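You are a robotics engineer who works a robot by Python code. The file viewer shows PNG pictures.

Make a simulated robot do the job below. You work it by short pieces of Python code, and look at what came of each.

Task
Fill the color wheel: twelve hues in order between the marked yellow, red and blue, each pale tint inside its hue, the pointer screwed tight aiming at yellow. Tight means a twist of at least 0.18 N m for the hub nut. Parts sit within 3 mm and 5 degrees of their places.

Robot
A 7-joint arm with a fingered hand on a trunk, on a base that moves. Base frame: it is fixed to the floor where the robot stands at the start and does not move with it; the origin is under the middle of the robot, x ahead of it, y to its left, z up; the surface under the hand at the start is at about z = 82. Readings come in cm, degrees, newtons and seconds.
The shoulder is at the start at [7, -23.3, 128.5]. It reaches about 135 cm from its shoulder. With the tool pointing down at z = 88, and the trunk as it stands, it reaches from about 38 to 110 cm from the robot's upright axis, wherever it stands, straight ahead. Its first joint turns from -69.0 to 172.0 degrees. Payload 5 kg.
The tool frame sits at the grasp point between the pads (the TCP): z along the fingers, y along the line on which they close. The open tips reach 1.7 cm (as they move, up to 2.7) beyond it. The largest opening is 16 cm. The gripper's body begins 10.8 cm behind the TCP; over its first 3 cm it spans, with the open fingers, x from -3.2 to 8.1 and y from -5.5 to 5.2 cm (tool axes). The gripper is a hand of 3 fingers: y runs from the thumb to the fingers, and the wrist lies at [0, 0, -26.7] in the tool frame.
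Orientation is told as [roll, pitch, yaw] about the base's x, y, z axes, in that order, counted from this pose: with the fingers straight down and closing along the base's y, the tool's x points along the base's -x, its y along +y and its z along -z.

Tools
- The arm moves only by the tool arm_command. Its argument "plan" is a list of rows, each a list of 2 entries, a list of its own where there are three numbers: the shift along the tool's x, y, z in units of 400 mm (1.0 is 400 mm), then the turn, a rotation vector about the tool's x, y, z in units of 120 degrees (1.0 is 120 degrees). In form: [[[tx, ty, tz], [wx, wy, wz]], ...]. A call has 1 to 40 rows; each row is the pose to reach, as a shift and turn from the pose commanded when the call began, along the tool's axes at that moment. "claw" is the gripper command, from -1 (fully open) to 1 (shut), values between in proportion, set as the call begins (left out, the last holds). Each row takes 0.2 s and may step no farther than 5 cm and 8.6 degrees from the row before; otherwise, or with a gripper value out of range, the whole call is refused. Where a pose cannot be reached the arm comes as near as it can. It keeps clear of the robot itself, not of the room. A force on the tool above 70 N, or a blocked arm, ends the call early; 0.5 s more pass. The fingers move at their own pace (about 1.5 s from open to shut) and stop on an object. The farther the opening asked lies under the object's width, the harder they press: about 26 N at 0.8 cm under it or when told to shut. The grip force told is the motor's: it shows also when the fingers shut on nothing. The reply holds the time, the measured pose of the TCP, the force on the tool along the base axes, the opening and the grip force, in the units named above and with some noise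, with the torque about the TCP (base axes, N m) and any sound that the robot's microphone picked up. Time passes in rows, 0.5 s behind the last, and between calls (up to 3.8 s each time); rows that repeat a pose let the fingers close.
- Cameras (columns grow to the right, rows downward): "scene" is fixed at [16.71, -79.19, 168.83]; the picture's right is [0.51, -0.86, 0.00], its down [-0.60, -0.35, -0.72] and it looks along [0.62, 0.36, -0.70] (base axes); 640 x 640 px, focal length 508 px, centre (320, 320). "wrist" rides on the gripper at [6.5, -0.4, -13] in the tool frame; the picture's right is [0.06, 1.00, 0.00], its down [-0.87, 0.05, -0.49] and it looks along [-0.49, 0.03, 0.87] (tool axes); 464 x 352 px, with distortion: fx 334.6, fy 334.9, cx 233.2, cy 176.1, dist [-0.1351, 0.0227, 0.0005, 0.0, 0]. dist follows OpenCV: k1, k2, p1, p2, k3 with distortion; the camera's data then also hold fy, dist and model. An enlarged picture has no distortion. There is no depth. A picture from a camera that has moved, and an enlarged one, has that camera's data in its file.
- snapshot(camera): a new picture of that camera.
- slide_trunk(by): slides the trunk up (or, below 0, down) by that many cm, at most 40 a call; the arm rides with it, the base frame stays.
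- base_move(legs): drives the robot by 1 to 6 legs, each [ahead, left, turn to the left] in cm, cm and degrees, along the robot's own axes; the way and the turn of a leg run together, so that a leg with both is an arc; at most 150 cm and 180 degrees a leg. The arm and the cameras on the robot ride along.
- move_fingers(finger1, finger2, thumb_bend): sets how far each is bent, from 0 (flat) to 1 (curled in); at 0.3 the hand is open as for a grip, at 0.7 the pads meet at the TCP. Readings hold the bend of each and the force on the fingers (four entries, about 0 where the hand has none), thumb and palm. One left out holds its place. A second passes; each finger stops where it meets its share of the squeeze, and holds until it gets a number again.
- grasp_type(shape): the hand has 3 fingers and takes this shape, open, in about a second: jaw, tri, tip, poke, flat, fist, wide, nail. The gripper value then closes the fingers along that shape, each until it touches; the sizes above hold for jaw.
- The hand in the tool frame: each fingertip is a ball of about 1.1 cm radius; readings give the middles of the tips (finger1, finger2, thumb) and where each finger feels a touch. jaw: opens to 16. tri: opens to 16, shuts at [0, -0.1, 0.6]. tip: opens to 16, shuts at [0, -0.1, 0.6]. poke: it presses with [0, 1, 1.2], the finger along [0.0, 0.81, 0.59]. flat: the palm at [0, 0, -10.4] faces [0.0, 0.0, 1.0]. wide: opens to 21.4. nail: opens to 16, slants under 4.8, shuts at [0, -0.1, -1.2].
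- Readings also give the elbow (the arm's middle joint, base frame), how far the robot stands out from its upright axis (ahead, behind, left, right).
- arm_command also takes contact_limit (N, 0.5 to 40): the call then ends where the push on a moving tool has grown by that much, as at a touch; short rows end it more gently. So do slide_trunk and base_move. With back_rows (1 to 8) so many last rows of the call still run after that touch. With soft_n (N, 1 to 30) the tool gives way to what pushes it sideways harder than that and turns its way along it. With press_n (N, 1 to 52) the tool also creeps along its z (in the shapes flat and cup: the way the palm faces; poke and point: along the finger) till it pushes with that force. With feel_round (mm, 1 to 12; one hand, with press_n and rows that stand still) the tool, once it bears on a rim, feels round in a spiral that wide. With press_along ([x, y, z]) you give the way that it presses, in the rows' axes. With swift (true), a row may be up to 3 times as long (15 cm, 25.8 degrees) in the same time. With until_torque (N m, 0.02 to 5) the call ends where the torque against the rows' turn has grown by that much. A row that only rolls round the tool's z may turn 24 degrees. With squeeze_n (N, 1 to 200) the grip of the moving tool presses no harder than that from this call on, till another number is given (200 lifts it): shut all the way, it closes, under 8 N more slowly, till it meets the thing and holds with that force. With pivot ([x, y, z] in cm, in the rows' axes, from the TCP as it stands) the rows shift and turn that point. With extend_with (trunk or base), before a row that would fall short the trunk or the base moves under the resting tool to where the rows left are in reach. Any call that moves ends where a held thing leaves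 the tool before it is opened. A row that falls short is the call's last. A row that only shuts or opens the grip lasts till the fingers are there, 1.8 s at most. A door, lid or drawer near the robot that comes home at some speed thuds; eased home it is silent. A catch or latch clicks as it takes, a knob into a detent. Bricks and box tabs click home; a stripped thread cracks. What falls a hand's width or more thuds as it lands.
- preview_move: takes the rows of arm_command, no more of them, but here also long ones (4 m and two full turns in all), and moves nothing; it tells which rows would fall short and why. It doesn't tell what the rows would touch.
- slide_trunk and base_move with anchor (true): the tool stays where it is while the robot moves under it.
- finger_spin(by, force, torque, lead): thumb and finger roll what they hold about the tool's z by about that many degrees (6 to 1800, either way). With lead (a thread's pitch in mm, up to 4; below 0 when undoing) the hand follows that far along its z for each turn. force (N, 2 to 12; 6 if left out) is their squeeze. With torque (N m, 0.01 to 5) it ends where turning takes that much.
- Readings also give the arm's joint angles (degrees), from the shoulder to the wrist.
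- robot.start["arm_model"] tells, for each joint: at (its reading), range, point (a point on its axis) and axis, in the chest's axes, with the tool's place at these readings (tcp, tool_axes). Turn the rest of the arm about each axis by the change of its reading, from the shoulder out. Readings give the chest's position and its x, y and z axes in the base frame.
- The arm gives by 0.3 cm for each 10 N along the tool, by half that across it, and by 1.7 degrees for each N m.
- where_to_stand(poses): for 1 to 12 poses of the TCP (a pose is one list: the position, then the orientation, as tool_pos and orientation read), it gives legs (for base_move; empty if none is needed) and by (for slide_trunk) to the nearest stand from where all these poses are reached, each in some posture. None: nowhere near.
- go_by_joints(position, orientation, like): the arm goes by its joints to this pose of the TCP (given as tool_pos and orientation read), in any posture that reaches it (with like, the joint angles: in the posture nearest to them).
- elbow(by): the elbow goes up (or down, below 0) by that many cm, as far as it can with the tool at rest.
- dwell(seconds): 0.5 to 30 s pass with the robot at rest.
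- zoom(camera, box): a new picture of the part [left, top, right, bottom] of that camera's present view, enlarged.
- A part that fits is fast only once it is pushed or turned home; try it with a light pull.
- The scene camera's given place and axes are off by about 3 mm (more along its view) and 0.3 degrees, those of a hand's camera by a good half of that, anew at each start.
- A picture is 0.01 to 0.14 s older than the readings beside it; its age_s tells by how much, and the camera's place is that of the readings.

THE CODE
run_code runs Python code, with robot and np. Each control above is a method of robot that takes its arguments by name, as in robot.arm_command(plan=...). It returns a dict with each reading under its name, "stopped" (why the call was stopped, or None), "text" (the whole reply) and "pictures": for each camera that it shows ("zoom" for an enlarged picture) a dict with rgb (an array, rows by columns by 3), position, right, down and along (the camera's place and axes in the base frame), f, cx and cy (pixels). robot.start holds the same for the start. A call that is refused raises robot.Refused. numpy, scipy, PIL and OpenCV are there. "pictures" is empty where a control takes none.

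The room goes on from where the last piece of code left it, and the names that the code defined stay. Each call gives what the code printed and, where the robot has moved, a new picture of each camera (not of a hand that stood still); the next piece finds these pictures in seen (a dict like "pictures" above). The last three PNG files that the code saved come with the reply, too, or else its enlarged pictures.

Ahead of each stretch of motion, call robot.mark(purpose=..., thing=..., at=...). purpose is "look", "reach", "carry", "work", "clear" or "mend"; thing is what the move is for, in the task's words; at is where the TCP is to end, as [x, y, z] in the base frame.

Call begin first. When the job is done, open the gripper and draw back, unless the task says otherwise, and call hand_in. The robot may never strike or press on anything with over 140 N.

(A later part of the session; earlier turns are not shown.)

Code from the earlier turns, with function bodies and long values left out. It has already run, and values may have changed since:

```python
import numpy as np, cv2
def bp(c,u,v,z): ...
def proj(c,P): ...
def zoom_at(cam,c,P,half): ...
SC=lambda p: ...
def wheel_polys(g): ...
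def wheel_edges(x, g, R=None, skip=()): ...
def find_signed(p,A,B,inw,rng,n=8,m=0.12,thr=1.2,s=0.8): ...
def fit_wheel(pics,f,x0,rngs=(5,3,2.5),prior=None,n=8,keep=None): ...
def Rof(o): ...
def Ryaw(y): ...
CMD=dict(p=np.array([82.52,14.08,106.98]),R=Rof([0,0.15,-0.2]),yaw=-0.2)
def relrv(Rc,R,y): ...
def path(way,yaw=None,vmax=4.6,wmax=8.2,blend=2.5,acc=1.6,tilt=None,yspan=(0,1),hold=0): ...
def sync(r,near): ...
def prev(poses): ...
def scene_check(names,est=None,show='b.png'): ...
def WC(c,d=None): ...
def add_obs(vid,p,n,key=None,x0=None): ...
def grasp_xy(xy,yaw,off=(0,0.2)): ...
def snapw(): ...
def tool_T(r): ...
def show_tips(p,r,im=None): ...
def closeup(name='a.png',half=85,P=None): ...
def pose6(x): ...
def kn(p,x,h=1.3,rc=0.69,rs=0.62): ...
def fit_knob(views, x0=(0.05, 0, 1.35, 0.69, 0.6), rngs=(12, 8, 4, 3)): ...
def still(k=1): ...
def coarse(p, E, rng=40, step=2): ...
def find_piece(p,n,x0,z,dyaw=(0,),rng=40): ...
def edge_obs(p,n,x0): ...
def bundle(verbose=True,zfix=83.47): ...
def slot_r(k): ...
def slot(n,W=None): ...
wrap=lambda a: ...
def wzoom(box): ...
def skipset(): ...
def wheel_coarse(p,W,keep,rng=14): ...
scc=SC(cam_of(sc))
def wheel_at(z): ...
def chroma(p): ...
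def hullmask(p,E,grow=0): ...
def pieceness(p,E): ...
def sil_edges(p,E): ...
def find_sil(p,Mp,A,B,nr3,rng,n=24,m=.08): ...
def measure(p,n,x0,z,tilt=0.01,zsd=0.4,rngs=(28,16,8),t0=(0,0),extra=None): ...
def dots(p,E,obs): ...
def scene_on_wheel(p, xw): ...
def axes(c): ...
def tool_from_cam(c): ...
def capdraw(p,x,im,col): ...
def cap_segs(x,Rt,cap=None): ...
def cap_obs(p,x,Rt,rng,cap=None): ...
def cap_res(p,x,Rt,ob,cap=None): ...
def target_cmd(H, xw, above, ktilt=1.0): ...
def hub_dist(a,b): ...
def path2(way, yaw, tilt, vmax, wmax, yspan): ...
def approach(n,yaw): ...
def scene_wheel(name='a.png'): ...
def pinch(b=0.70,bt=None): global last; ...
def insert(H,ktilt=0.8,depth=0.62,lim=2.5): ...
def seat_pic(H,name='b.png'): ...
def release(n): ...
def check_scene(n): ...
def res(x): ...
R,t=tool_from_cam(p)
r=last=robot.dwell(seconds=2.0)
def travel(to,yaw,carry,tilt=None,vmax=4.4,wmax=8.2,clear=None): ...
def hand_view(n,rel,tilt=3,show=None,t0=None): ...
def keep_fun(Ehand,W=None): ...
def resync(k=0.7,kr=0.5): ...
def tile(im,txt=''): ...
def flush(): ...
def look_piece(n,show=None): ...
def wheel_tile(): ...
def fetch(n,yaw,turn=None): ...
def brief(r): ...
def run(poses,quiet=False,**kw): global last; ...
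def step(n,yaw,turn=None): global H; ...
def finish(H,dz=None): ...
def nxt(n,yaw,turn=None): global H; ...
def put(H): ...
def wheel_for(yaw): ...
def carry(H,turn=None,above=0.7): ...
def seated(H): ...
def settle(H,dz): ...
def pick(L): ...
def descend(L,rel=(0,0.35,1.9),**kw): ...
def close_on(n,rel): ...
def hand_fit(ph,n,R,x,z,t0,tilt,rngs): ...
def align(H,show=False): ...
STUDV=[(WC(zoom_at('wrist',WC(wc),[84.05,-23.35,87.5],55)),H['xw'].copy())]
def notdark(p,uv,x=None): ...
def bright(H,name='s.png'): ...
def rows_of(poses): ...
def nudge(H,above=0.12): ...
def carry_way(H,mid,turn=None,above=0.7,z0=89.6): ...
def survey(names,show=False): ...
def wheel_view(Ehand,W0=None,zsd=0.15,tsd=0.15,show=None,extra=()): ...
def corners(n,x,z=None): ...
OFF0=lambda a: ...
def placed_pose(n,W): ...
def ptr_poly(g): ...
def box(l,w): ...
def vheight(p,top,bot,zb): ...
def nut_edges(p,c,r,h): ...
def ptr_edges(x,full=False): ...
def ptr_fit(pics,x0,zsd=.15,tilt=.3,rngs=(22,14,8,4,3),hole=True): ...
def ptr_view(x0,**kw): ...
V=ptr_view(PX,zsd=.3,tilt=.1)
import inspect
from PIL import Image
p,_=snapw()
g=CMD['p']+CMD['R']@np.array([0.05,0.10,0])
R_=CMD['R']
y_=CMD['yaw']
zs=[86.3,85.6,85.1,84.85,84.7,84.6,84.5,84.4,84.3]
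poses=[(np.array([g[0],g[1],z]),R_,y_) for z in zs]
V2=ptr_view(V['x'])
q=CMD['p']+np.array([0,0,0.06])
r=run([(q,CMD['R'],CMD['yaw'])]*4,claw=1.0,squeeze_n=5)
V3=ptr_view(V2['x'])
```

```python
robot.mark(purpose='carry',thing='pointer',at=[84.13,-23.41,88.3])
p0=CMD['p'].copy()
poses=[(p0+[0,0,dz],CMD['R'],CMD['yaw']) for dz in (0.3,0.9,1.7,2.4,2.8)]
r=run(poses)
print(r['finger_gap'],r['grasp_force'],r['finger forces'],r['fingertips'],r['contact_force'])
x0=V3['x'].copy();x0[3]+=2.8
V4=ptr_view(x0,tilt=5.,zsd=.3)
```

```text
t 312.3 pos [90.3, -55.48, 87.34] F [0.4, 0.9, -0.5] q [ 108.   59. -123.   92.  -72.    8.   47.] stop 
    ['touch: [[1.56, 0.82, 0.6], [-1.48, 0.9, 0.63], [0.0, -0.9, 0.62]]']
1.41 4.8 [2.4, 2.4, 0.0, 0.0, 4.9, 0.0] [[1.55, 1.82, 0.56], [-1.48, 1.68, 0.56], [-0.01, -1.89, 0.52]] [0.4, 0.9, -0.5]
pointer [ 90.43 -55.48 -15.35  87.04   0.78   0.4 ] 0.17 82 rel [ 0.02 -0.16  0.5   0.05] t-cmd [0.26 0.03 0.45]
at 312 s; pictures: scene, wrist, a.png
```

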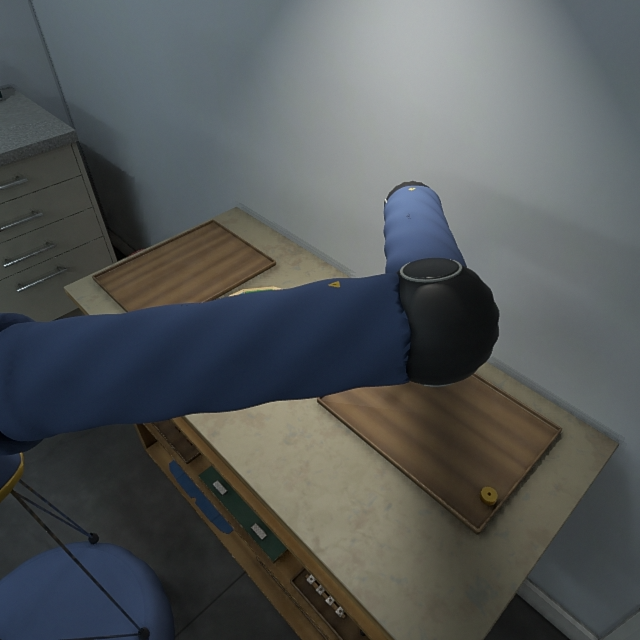

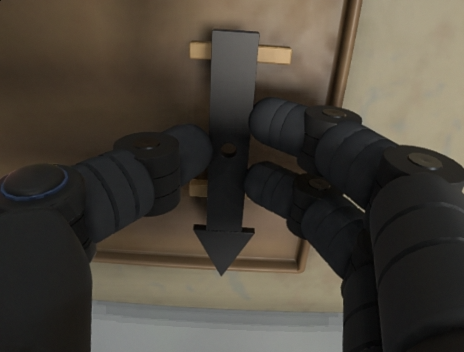

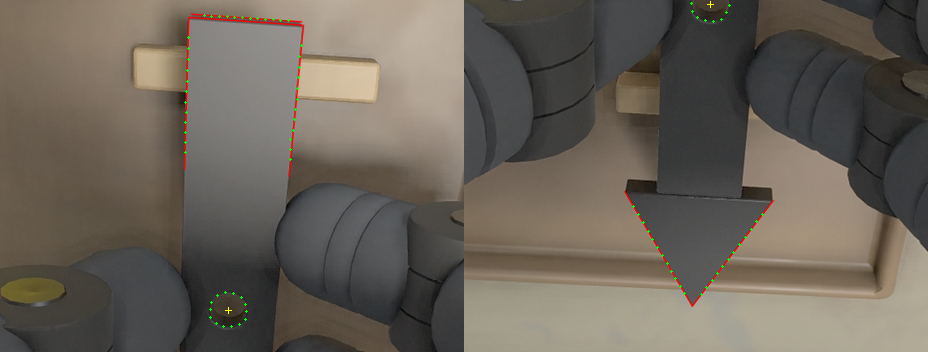

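```python
resync()
print(CMD['p'],CMD['yaw'])
HUB=np.array(wheel_for(-21)[:2]);print(HUB,STUDV)
stop=np.r_[HUB+np.array([2.2,-3.5]),91.1]
poses=path2([[CMD['p'][0],CMD['p'][1]+1.0,91.1],stop],-21.25,None,4.0,6,(0.1,0.9))
print(len(poses),prev(poses))
r=run(poses+poses[-1:])
print(r['finger_gap'],r['grasp_force'],r['finger forces'])
wc,_=snapw();wc=WC(wc)
z=WC(zoom_at('wrist',wc,np.r_[HUB,88.3],50))
Image.fromarray(z['rgb']).resize((928,704),Image.LANCZOS).save('a.png')
```

```text
[ 90.345 -55.391  87.328] -15.384659928106117
[ 84.163 -23.36 ] [({'position': array([ 80.342, -12.272, 100.558]), 'right': array([ 0.908,  0.419, -0.001]), 'down': array([ 0.365, -0.79 ,  0.492]), 'along': array([ 0.206, -0.447, -0.871]), 'f': 1041.1, 'cx': 312.2, 'cy': -52.5, 'age_s': 0.034, 'rgb': array([[[ 32,  33,  35],
        [ 32,  33,  34],
        [ 33,  33,  34],
        ...,
        [ 22,  21,  18],
        [ 21,  20,  18],
        [ 22,  21,  20]],

       [[ 32,  32,  34],
        [ 31,  32,  33],
        [ 32,  32,  33],
        ...,
        [ 23,  22,  19],
        [ 21,  20,  17],
        [ 20,  19,  17]],

       [[ 31,  31,  33],
        [ 32,  32,  34],
        [ 33,  34,  36],
        ...,
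        [ 21,  21,  18],
        [ 20,  20,  17],
        [ 20,  20,  17]],

       ...,

       [[226,  81,  47],
        [226,  81,  46],
        [225,  81,  46],
        ...,
        [239, 213,  52],
        [240, 214,  54],
        [239, 214,  54]],

       [[226,  81,  47],
        [227,  82,  48],
        [225,  80,  46],
        ...,
        [240, 213,  52],
        [240, 214,  54],
        [239, 213,  54]],

       [[227,  80,  46],
        [227,  82,  48],
        [225,  80,  46],
        ...,
        [242, 215,  53],
        [241, 214,  54],
        [241, 215,  55]]], shape=(354, 464, 3), dtype=uint8)}, array([ 83.986, -23.277,  84.5  , -21.224,   0.149,   0.118])), ({'position': array([ 86.68 , -26.07 , 100.697]), 'right': array([-0.928,  0.373,  0.004]), 'down': array([0.327, 0.809, 0.488]), 'along': array([ 0.179,  0.454, -0.873]), 'f': 963.4, 'cx': -33.3, 'cy': 545.7, 'age_s': 0.025, 'rgb': array([[[104,  88,  64],
        [100,  84,  60],
        [ 98,  82,  59],
        ...,
        [118,  99,  69],
        [121, 101,  72],
        [126, 105,  76]],

       [[104,  87,  63],
        [100,  83,  60],
        [ 97,  81,  57],
        ...,
        [119,  99,  69],
        [122, 102,  73],
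        [123, 103,  74]],

       [[108,  90,  64],
        [102,  85,  61],
        [ 97,  81,  58],
        ...,
        [118,  98,  69],
        [121, 101,  72],
        [120, 101,  72]],

       ...,

       [[ 35,  34,  33],
        [ 35,  34,  32],
        [ 35,  34,  31],
        ...,
        [110, 134, 159],
        [110, 134, 159],
        [110, 133, 158]],

       [[ 34,  33,  33],
        [ 35,  34,  33],
        [ 35,  34,  32],
        ...,
        [110, 134, 159],
        [111, 135, 159],
        [110, 133, 157]],

       [[ 35,  35,  34],
        [ 33,  32,  31],
        [ 33,  31,  30],
        ...,
        [111, 136, 160],
        [111, 135, 159],
        [113, 137, 160]]], shape=(354, 464, 3), dtype=uint8)}, array([ 84.237, -23.372,  84.409, -21.252,  -0.138,   0.059])), ({'position': array([ 82.796, -22.714, 100.986]), 'right': array([0.962, 0.273, 0.002]), 'down': array([ 0.238, -0.841,  0.485]), 'along': array([ 0.134, -0.466, -0.874]), 'f': 995.8, 'cx': 149.0, 'cy': 552.1, 'age_s': 0.032, 'rgb': array([[[147, 122,  85],
        [144, 119,  82],
        [144, 118,  82],
        ...,
        [172, 221, 167],
        [173, 221, 168],
        [170, 219, 166]],

       [[141, 117,  81],
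        [138, 115,  79],
        [143, 119,  83],
        ...,
        [171, 220, 166],
        [170, 218, 166],
        [169, 218, 165]],

       [[132, 110,  76],
        [130, 109,  74],
        [134, 112,  77],
        ...,
        [169, 218, 165],
        [169, 217, 164],
        [167, 214, 162]],

       ...,

       [[147, 119,  81],
        [149, 121,  82],
        [138, 110,  71],
        ...,
        [ 79,  64,  43],
        [109,  91,  68],
        [141, 122,  96]],

       [[151, 121,  80],
        [145, 116,  77],
        [111,  84,  47],
        ...,
        [ 54,  42,  28],
        [ 59,  46,  30],
        [ 87,  73,  54]],

       [[154, 124,  81],
        [129, 102,  62],
        [ 98,  73,  37],
        ...,
        [ 57,  48,  38],
        [ 55,  46,  34],
        [ 50,  41,  27]]], shape=(354, 464, 3), dtype=uint8)}, array([ 83.994, -23.184,  84.523, -21.227,   0.041,   0.051])), ({'position': array([ 72.894, -19.527, 100.408]), 'right': array([0.291, 0.957, 0.001]), 'down': array([ 0.833, -0.254,  0.492]), 'along': array([ 0.47 , -0.142, -0.871]), 'f': 1041.3, 'cx': 258.5, 'cy': -66.6, 'age_s': 0.039, 'rgb': array([[[ 39,  39,  41],
        [ 39,  39,  41],
        [ 39,  39,  40],
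        ...,
        [ 10,  11,   9],
        [ 11,  12,  10],
        [ 12,  12,  10]],

       [[ 40,  39,  41],
        [ 39,  38,  39],
        [ 39,  39,  40],
        ...,
        [ 11,  11,  10],
        [ 11,  11,  10],
        [ 12,  13,  11]],

       [[ 38,  37,  39],
        [ 39,  38,  40],
        [ 38,  37,  38],
        ...,
        [  9,  10,   9],
        [ 10,  10,   9],
        [  9,  10,   9]],

       ...,

       [[255, 189,  55],
        [255, 190,  56],
        [255, 191,  57],
        ...,
        [162, 205,  49],
        [164, 208,  52],
        [163, 206,  51]],

       [[255, 189,  55],
        [255, 191,  56],
        [255, 191,  57],
        ...,
        [164, 207,  50],
        [165, 208,  52],
        [166, 209,  53]],

       [[255, 188,  54],
        [255, 191,  56],
        [255, 191,  55],
        ...,
        [165, 208,  51],
        [167, 211,  53],
        [165, 209,  51]]], shape=(354, 464, 3), dtype=uint8)}, array([ 84.072, -23.37 ,  84.349, -21.155,   0.048,   0.266])), ({'position': array([ 95.566, -26.675, 100.966]), 'right': array([-0.25 , -0.968, -0.004]), 'down': array([-0.847,  0.216,  0.485]), 'along': array([-0.469,  0.125, -0.874]), 'f': 1042.6, 'cx': 258.6, 'cy': -53.2, 'age_s': 0.031, 'rgb': array([[[ 11,  13,  15],
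        [ 12,  13,  15],
        [ 14,  15,  16],
        ...,
        [ 24,  21,  18],
        [ 26,  22,  19],
        [ 25,  22,  17]],

       [[ 11,  12,  14],
        [ 12,  13,  14],
        [ 14,  15,  16],
        ...,
        [ 26,  22,  19],
        [ 25,  21,  18],
        [ 24,  21,  17]],

       [[ 11,  13,  14],
        [ 11,  13,  13],
        [ 14,  16,  16],
        ...,
        [ 26,  22,  19],
        [ 26,  22,  19],
        [ 26,  23,  18]],

       ...,

       [[ 63,  60, 129],
        [ 64,  61, 130],
        [ 63,  61, 129],
        ...,
        [135,  46,  90],
        [136,  46,  90],
        [136,  46,  90]],

       [[ 63,  60, 129],
        [ 64,  61, 130],
        [ 64,  61, 130],
        ...,
        [136,  46,  91],
        [136,  45,  90],
        [136,  45,  90]],

       [[ 62,  59, 127],
        [ 63,  60, 129],
        [ 62,  60, 129],
        ...,
        [135,  43,  90],
        [135,  42,  89],
        [135,  42,  89]]], shape=(354, 464, 3), dtype=uint8)}, array([ 84.269, -23.205,  84.485, -21.144,   0.045,  -0.279]))]
12 every row is in reach
fingertips at the last pose, as now bent (base frame): [[85.6, -24.7, 90.5], [88.4, -25.7, 90.5], [85.7, -28.6, 90.6]]
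t 315.1 pos [86.21, -26.91, 91.07] F [-0.8, -0.1, 0.6] q [ 109.   44. -119.  110.  -71.    8.   86.] stop 
    ['touch: [[1.45, 0.91, 0.59], [-1.47, 0.95, 0.56], [-0.04, -0.88, 0.66]]']
1.4 5.2 [2.3, 2.4, 0.0, 0.0, 4.9, 0.0]
at 315 s; pictures: scene, wrist, a.png
```

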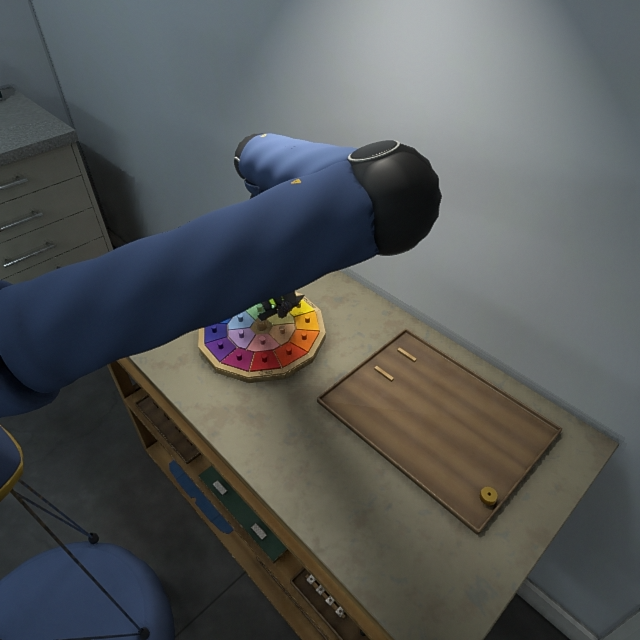

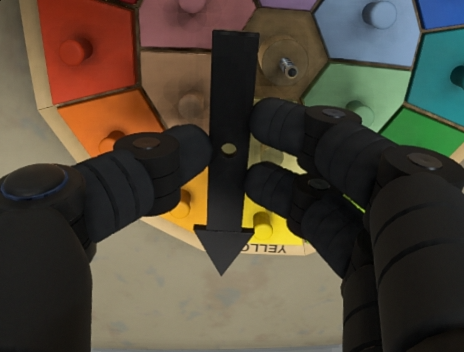

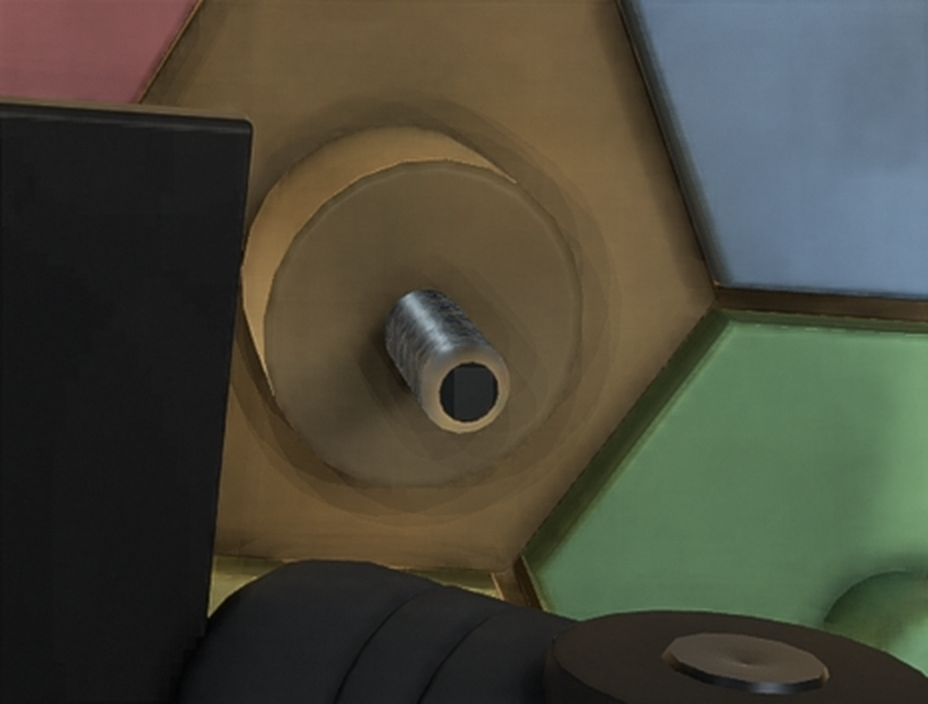

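```python
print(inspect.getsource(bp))
sc_=z['rgb'].shape
def zp(u,v): return (u*sc_[1]/928,v*sc_[0]/704)
for zz in (88.9,89.1,89.3): print('tip',zz,bp(z,zp(469,392),zz))
for zz in (86.8,87.0,87.2): print('hubtop',zz,bp(z,zp(424,324),zz))
R,t=tool_from_cam(wc);print('tool',t,CMD['p'])
x0=np.r_[(t+R@V4['rel'][:3])[:2],CMD['yaw'],(t+R@V4['rel'][:3])[2],0,0]
V5=ptr_view(x0,tilt=5.,zsd=.2)
W5=wheel_view(ptr_edges(V5['x']),wheel_for(-21))
print(W5)
```

```text
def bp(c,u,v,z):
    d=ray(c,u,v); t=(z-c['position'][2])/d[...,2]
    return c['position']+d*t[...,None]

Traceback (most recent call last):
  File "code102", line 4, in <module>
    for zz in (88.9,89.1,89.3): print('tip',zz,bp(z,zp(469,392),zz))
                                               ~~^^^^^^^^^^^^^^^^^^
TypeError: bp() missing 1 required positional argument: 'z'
at 315 s; pictures: none, as the robot has not moved
```

```python
for zz in (88.9,89.1,89.3): print('tip',zz,bp(z,*map(np.array,zp(469,392)),zz))
for zz in (86.8,87.0,87.2): print('hubtop',zz,bp(z,*map(np.array,zp(424,324)),zz))
R,t=tool_from_cam(wc);print('tool',t,CMD['p'])
x0=np.r_[(t+R@V4['rel'][:3])[:2],CMD['yaw'],(t+R@V4['rel'][:3])[2],0,0]
V5=ptr_view(x0,tilt=5.,zsd=.2)
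W5=wheel_view(ptr_edges(V5['x']),wheel_for(-21))
print(W5)
```

```text
tip 88.9 [ 84.217 -23.339  88.9  ]
tip 89.1 [ 84.167 -23.36   89.1  ]
tip 89.3 [ 84.117 -23.38   89.3  ]
hubtop 86.8 [ 84.148 -23.331  86.8  ]
hubtop 87.0 [ 84.105 -23.349  87.   ]
hubtop 87.2 [ 84.062 -23.368  87.2  ]
tool [ 86.351 -26.835  91.154] [ 86.363 -26.86   91.1  ]
pointer [ 86.32 -26.99 -21.2   90.61   1.62   0.24] 0.12 78 rel [-0.03 -0.16  0.54  0.05] t-cmd [-0.01  0.02  0.05]
(array([ 84.164, -23.355,  84.451, -21.282,  -0.073,  -0.014]), np.float64(0.30113236483419825), 138, 0)
at 315 s; pictures: a.png
```

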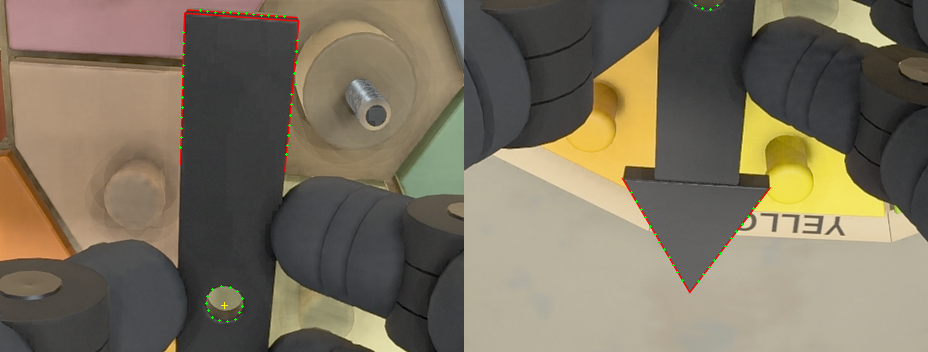

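```python
STUD=np.array([84.16,-23.357]);REL=V5['rel'].copy()
yw=-20.8
camoff=V5['t']-CMD['p']
g=np.r_[STUD-(Ryaw(yw)@REL[:3])[:2]-camoff[:2],90.45]
poses=path([g+[0,0,0.35],g],yw,vmax=1.6,blend=.3)
r=run(poses+poses[-1:])
def over():
    wc,_=snapw();wc=WC(wc);R,t=tool_from_cam(wc);h=t+R@REL[:3]
    V=ptr_view(np.r_[h[:2],CMD['yaw'],h[2],0,0],tilt=5.,zsd=.1)
    W=wheel_view(ptr_edges(V['x']),wheel_for(-21))
    print('wheel',W[0].round(3),W[1:],'stud-hole',(W[0][:2]-V['x'][:2]).round(3),'dz',round(V['x'][3]-W[0][2],2))
    return V,W[0]
V6,W6=over()
```

```text
t 316.4 pos [84.22, -23.13, 90.42] F [0.5, 0.4, -0.8] q [ 108.   42. -117.  113.  -71.    6.   90.] stop 
    ['touch: [[1.56, 0.93, 0.57], [-1.44, 0.94, 0.58], [0.04, -0.86, 0.58]]']
pointer [ 84.26 -23.14 -20.68  90.04   1.44   0.29] 0.11 78 rel [-0.03 -0.16  0.54  0.12] t-cmd [0.09 0.25 0.13]
wheel [ 84.154 -23.239  84.443 -21.196  -0.022   0.077] (np.float64(0.48353784426860014), 207, 0) stud-hole [-0.105 -0.103] dz 5.59
at 316 s; pictures: scene, wrist, a.png
```

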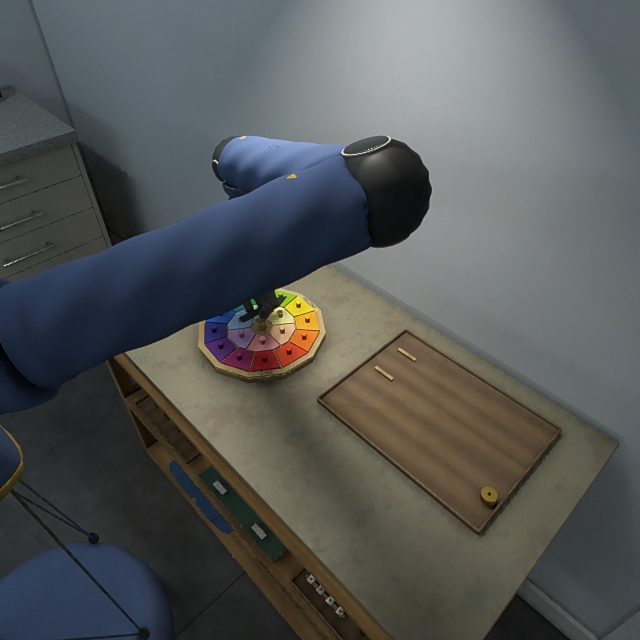

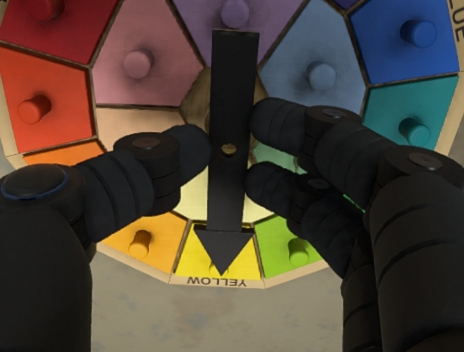

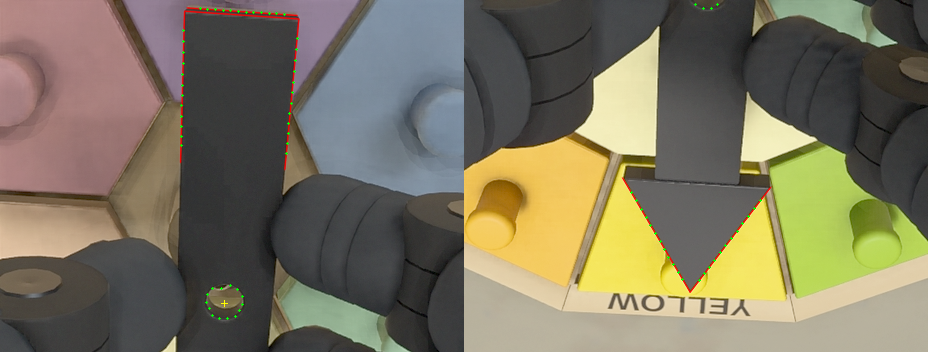

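```python
g=CMD['p']+np.array([-0.09,-0.09,-0.38])
r=run([((CMD['p']+g)/2+np.array([-.02,-.02,0.05]),CMD['R'],CMD['yaw']),(g,CMD['R'],CMD['yaw'])],contact_limit=2.)
V6,W6=over()
wc,_=snapw();wc=WC(wc)
z=WC(zoom_at('wrist',wc,V6['x'][[0,1,3]],24))
im=np.clip(255*(z['rgb']/255.)**.7,0,255).astype(np.uint8)
for (zz,rr,c) in ((W6[2]+4.65,.2,(255,0,0)),(W6[2]+4.55,.3,(0,255,255))):
    for a in np.linspace(0,2*np.pi,24): 
        u=proj(z,np.array([W6[0]+rr*np.cos(a),W6[1]+rr*np.sin(a),zz]));cv2.circle(im,(int(u[0]),int(u[1])),0,c,-1)
Image.fromarray(im).resize((928,704),Image.LANCZOS).save('a.png')
```

```text
t 317.1 pos [84.02, -23.23, 90.12] F [0.1, 0.2, -0.3] q [ 108.   41. -118.  114.  -70.    6.   90.] stop 
    ['touch: [[1.52, 0.94, 0.66], [-1.47, 0.92, 0.58], [0.0, -0.88, 0.55]]']
pointer [ 84.04 -23.55 -20.67  89.64   1.02   0.45] 0.14 78 rel [-0.03 -0.13  0.55  0.13] t-cmd [-0.05 -0.1   0.13]
wheel [ 84.082 -23.561  84.468 -21.222  -0.059   0.087] (np.float64(0.5481659586920656), 209, 0) stud-hole [ 0.041 -0.015] dz 5.18
at 317 s; pictures: scene, wrist, a.png
```

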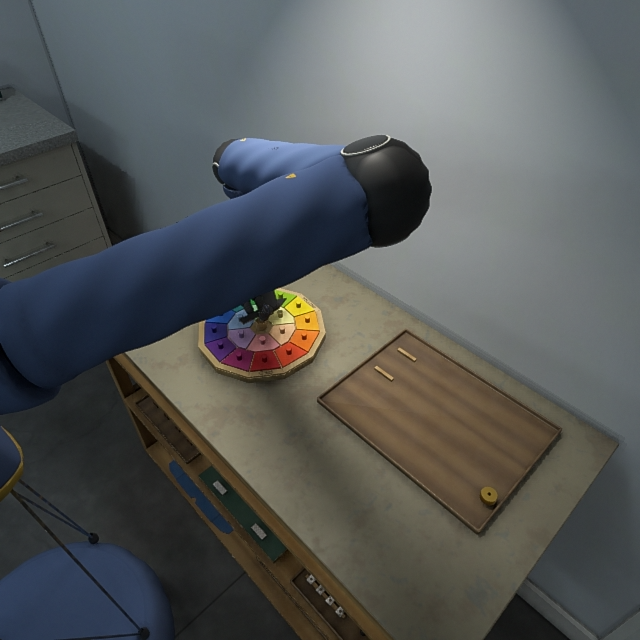

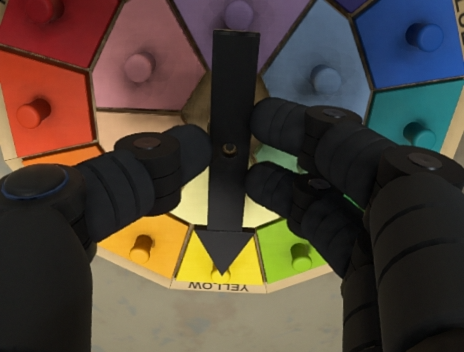

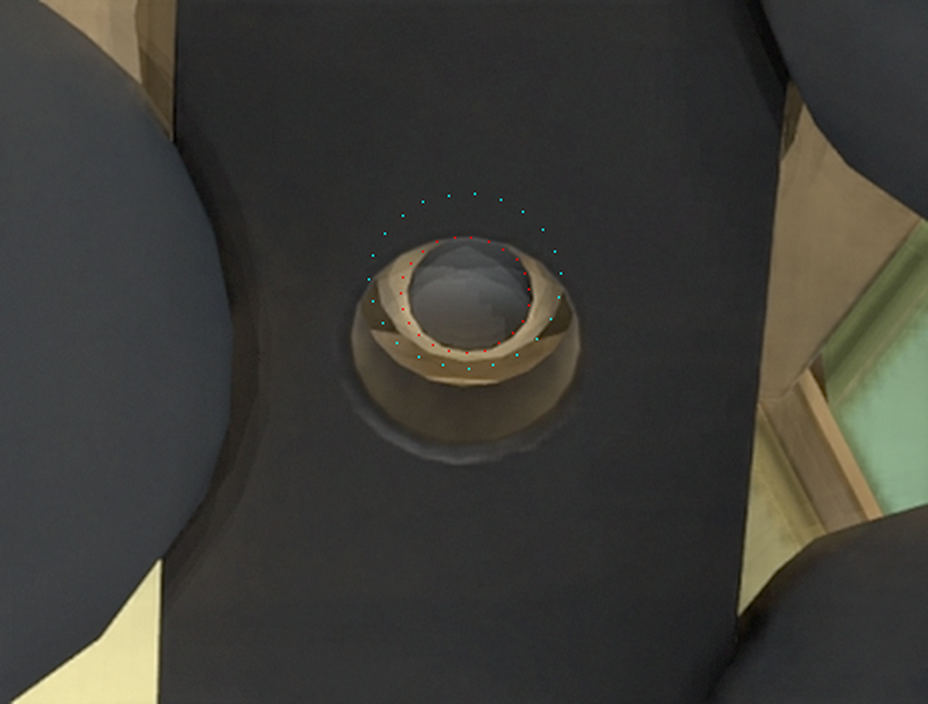

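```python
p0=CMD['p'].copy()
zs=list(np.arange(p0[2]-0.15,87.9,-0.2))
poses=[(np.array([p0[0]+.015,p0[1],z_]),CMD['R'],CMD['yaw']) for z_ in zs]
r=run(poses,contact_limit=2.5)
print(r['finger forces'],r['contact_force'])
V6,W6=over()
```

```text
t 320.0 pos [84.1, -23.25, 88.01] F [0.4, -0.3, 0.6] q [ 106.   41. -118.  113.  -69.    4.   90.] stop 
    ['touch: [[1.57, 0.88, 0.58], [-1.45, 0.93, 0.54], [0.01, -0.98, 0.59]]']
[2.3, 2.4, 0.0, 0.0, 5.1, 0.0] [0.4, -0.3, 0.6]
pointer [ 84.12 -23.39 -20.73  87.51   0.87   0.64] 0.13 77 rel [-0.03 -0.13  0.54  0.07] t-cmd [0.01 0.06 0.13]
wheel [ 84.106 -23.396  84.416 -21.279   0.001   0.02 ] (np.float64(0.5477438888972069), 186, 0) stud-hole [-0.01  -0.008] dz 3.09
at 320 s; pictures: scene, wrist, a.png
```

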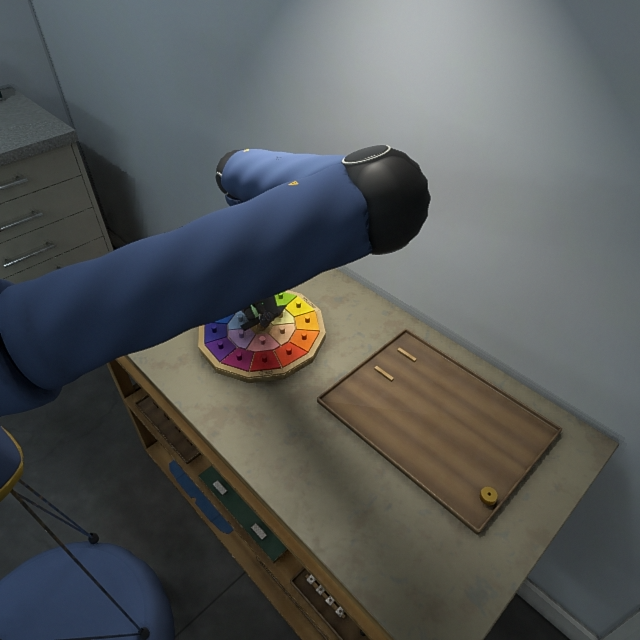

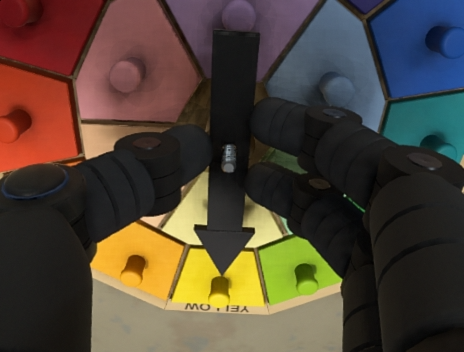

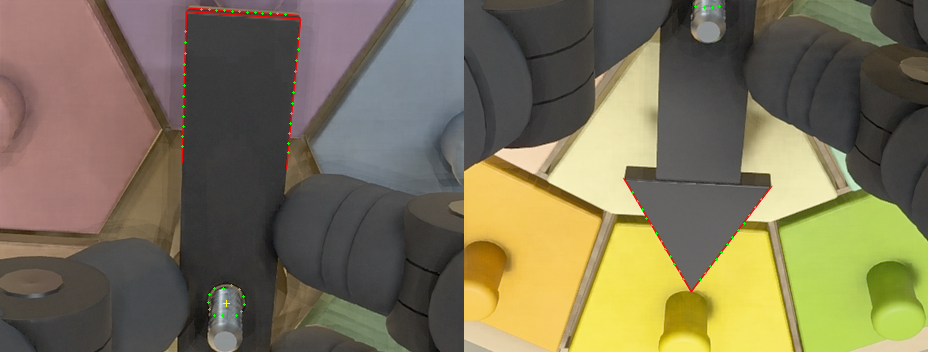

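```python
p0=CMD['p'].copy()
poses=[(p0-[0,0,d],CMD['R'],CMD['yaw']) for d in np.arange(0.12,0.85,0.12)]
r=run(poses,contact_limit=2.0)
print(r['finger forces'],r['contact_force'])
V6,W6=over()
```

```text
t 321.0 pos [84.13, -23.29, 87.96] F [-0.9, -0.9, 0.2] q [ 106.   41. -118.  113.  -69.    4.   90.] stop stopped in row 3: the force on the tool changed by
    ['touch: [[1.56, 0.9, 0.64], [-1.49, 0.88, 0.63], [0.07, -0.87, 0.75]]']
[2.3, 2.3, 0.0, 0.1, 5.4, 0.0] [-0.9, -0.9, 0.2]
pointer [ 84.1  -23.43 -20.73  87.47   1.08   0.66] 0.11 74 rel [-0.03 -0.16  0.53 -0.03] t-cmd [-0.    0.02  0.05]
wheel [ 84.112 -23.392  84.424 -21.279   0.008   0.021] (np.float64(0.502674957444569), 190, 0) stud-hole [0.014 0.038] dz 3.05
at 321 s; pictures: scene, wrist, a.png
```

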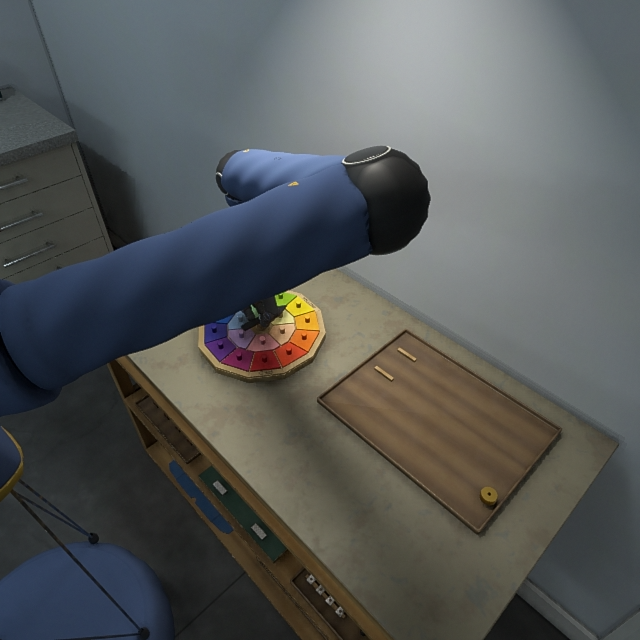

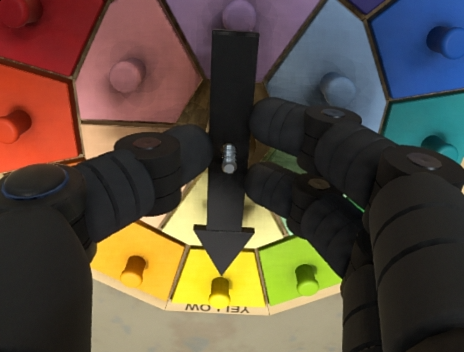

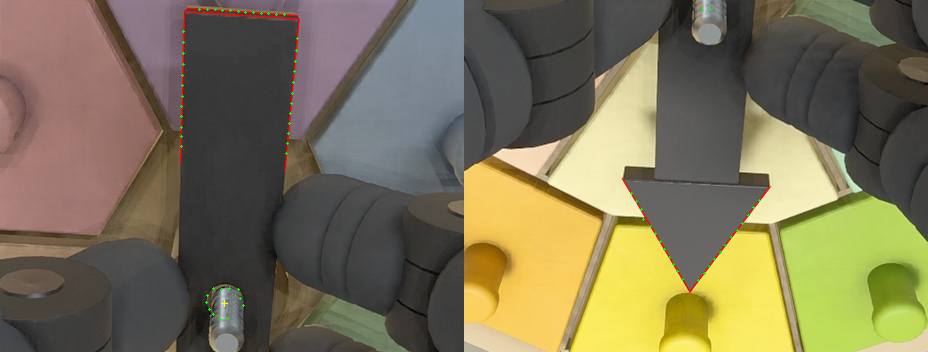

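```python
robot.mark(purpose='clear',thing='pointer',at=[84.12,-23.29,91.6])
p0=CMD['p'].copy()
poses=still(3)+[(p0+[0,0,d],CMD['R'],CMD['yaw']) for d in (0.3,1.0,2.0,3.0,3.6)]
r=run(poses,claw=0.52,squeeze_n=10)
print(r['finger_gap'],r['fingertips'])
V7=ptr_view(np.r_[84.11,-23.4,-20.7,87.3,0,0],tilt=5.,zsd=.3)
W7=wheel_view(ptr_edges(V7['x']),wheel_for(-21));print(W7,V7['x'][3]-W7[0][2])
```

```text
t 323.9 pos [84.19, -23.22, 91.5] F [0.3, 0.2, -1.0] q [ 109.   42. -117.  114.  -72.    7.   90.] stop 
3.77 [[1.47, 2.97, 0.69], [-1.56, 2.98, 0.68], [0.02, -3.05, 0.6]]
pointer [ 83.98 -23.48 -20.54  87.44  -0.17   1.09] 0.15 84 rel [ 0.06 -0.1   4.17  0.16] t-cmd [-0.05 -0.13  0.05]
(array([ 84.   , -23.482,  84.542, -21.349,   0.023,   0.073]), np.float64(0.5073218813026368), 242, 0) 2.898891786910582
at 324 s; pictures: scene, wrist, a.png
```

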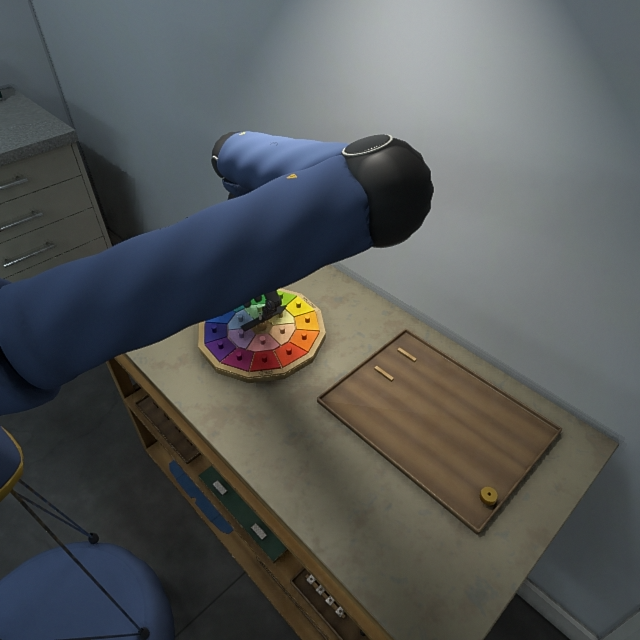

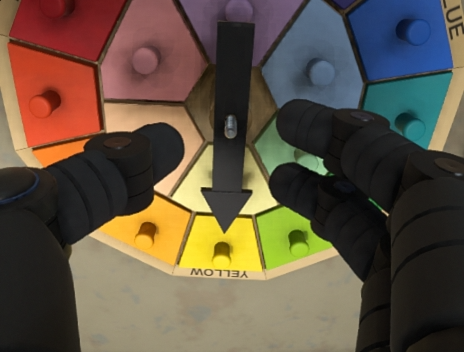

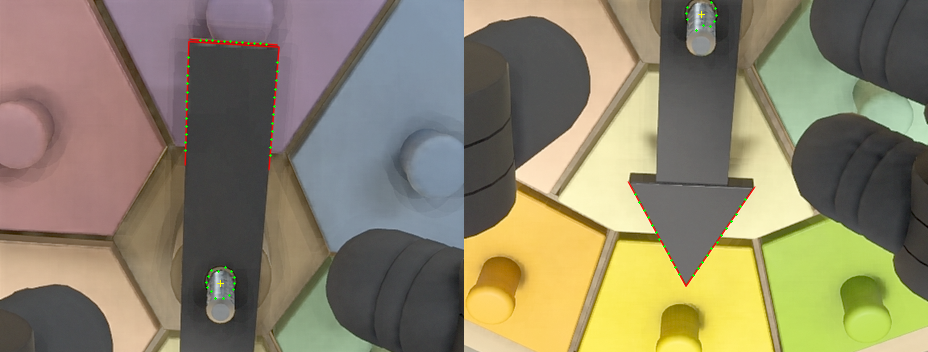

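```python
zs_=SC(zoom_at('scene',scc,np.array([70.3,-82.8,83.4]),30))
Image.fromarray(zs_['rgb']).save('a.png')
for yw in (56.5,-86.5):
  for zt in (89.5,87.5):
    ps=path2([[CMD['p'][0]-2,CMD['p'][1]-8,91.6],[70.6,-80.5,zt+.8],[70,-82.8,zt],[70,-82.8,84.4]],yw,None,4.6,8.2,(0,0.9))
    print(yw,zt,len(ps),prev(ps))
```

```text
56.5 89.5 20 every row is in reach
fingertips at the last pose, as now bent (base frame): [[66.5, -82.4, 83.4], [68.2, -79.9, 83.4], [72.4, -84.5, 83.6]]
56.5 87.5 19 every row is in reach
fingertips at the last pose, as now bent (base frame): [[66.5, -82.4, 83.4], [68.2, -79.9, 83.4], [72.4, -84.5, 83.6]]
-86.5 89.5 20 every row is in reach
fingertips at the last pose, as now bent (base frame): [[72.7, -81.1, 83.5], [72.9, -84.1, 83.4], [66.7, -83.0, 83.6]]
-86.5 87.5 19 every row is in reach
fingertips at the last pose, as now bent (base frame): [[72.7, -81.1, 83.5], [72.9, -84.1, 83.4], [66.7, -83.0, 83.6]]
at 324 s; pictures: scene, wrist, a.png
```

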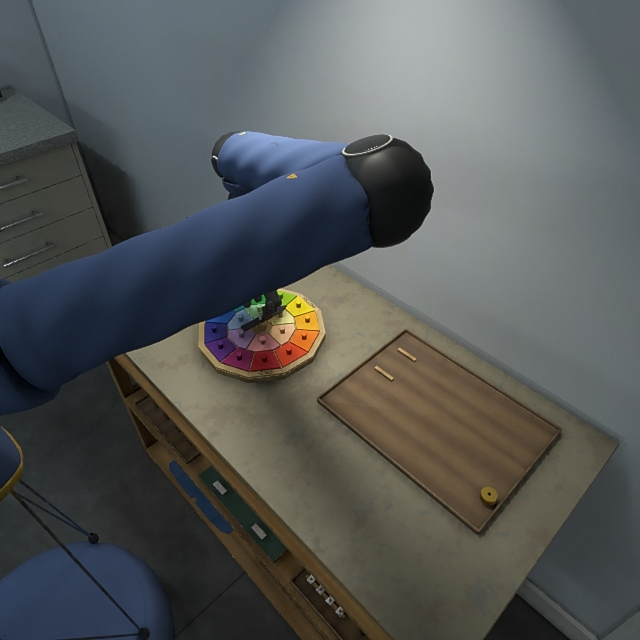

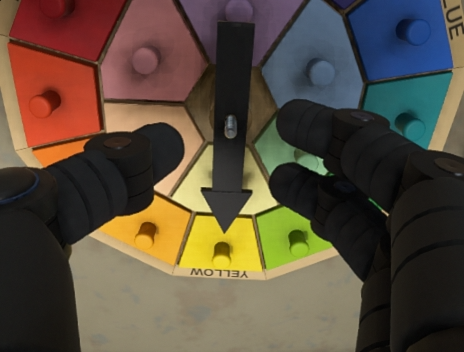

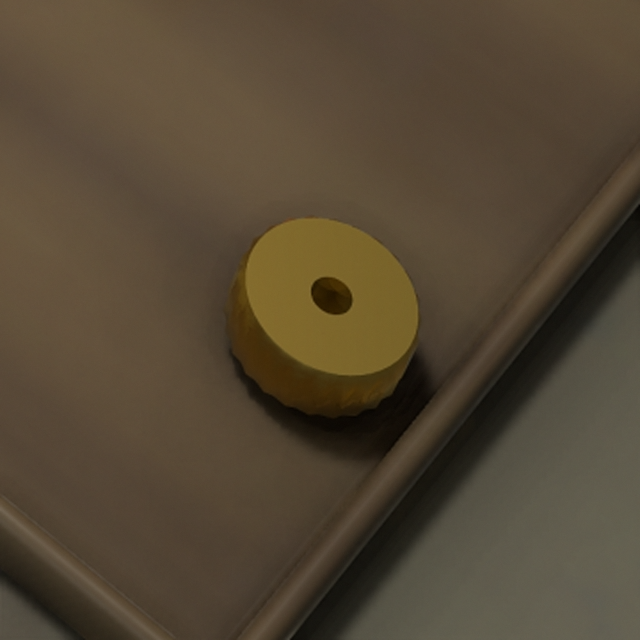

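```python
resync()
NUT0=np.array([70.0,-82.8]);yw=56.5
g=grasp_xy(NUT0,yw,(0,0.18))
robot.mark(purpose='reach',thing='hub nut',at=[float(g[0]),float(g[1]),84.4])
ps=path2([[CMD['p'][0]-2,CMD['p'][1]-8,91.6],[g[0]+.3,g[1]+1.5,89.3],[g[0],g[1],86.9]],yw,None,4.6,8.2,(0.05,0.85))
print(len(ps),prev(ps))
r=run(ps+ps[-1:],claw=0.5)
print(r['joint angles'],r['fingertips'])
wc,_=snapw();wc=WC(wc)
z=WC(zoom_at('wrist',wc,np.r_[NUT0,84.0],60))
Image.fromarray(z['rgb']).resize((928,704),Image.LANCZOS).save('a.png')
```

```text
19 every row is in reach
fingertips at the last pose, as now bent (base frame): [[66.7, -82.5, 86.0], [68.3, -80.0, 86.0], [72.6, -84.6, 86.2]]
t 328.2 pos [69.94, -82.87, 86.76] F [0.4, 0.0, 0.9] q [ 123.   87. -131.   89.  -82.    1.  -54.] stop 
[123.1, 86.7, -131.1, 89.3, -81.8, 1.4, -54.3] [[1.47, 3.05, 0.69], [-1.52, 3.05, 0.78], [0.03, -3.18, 0.47]]
at 328 s; pictures: scene, wrist, a.png
```

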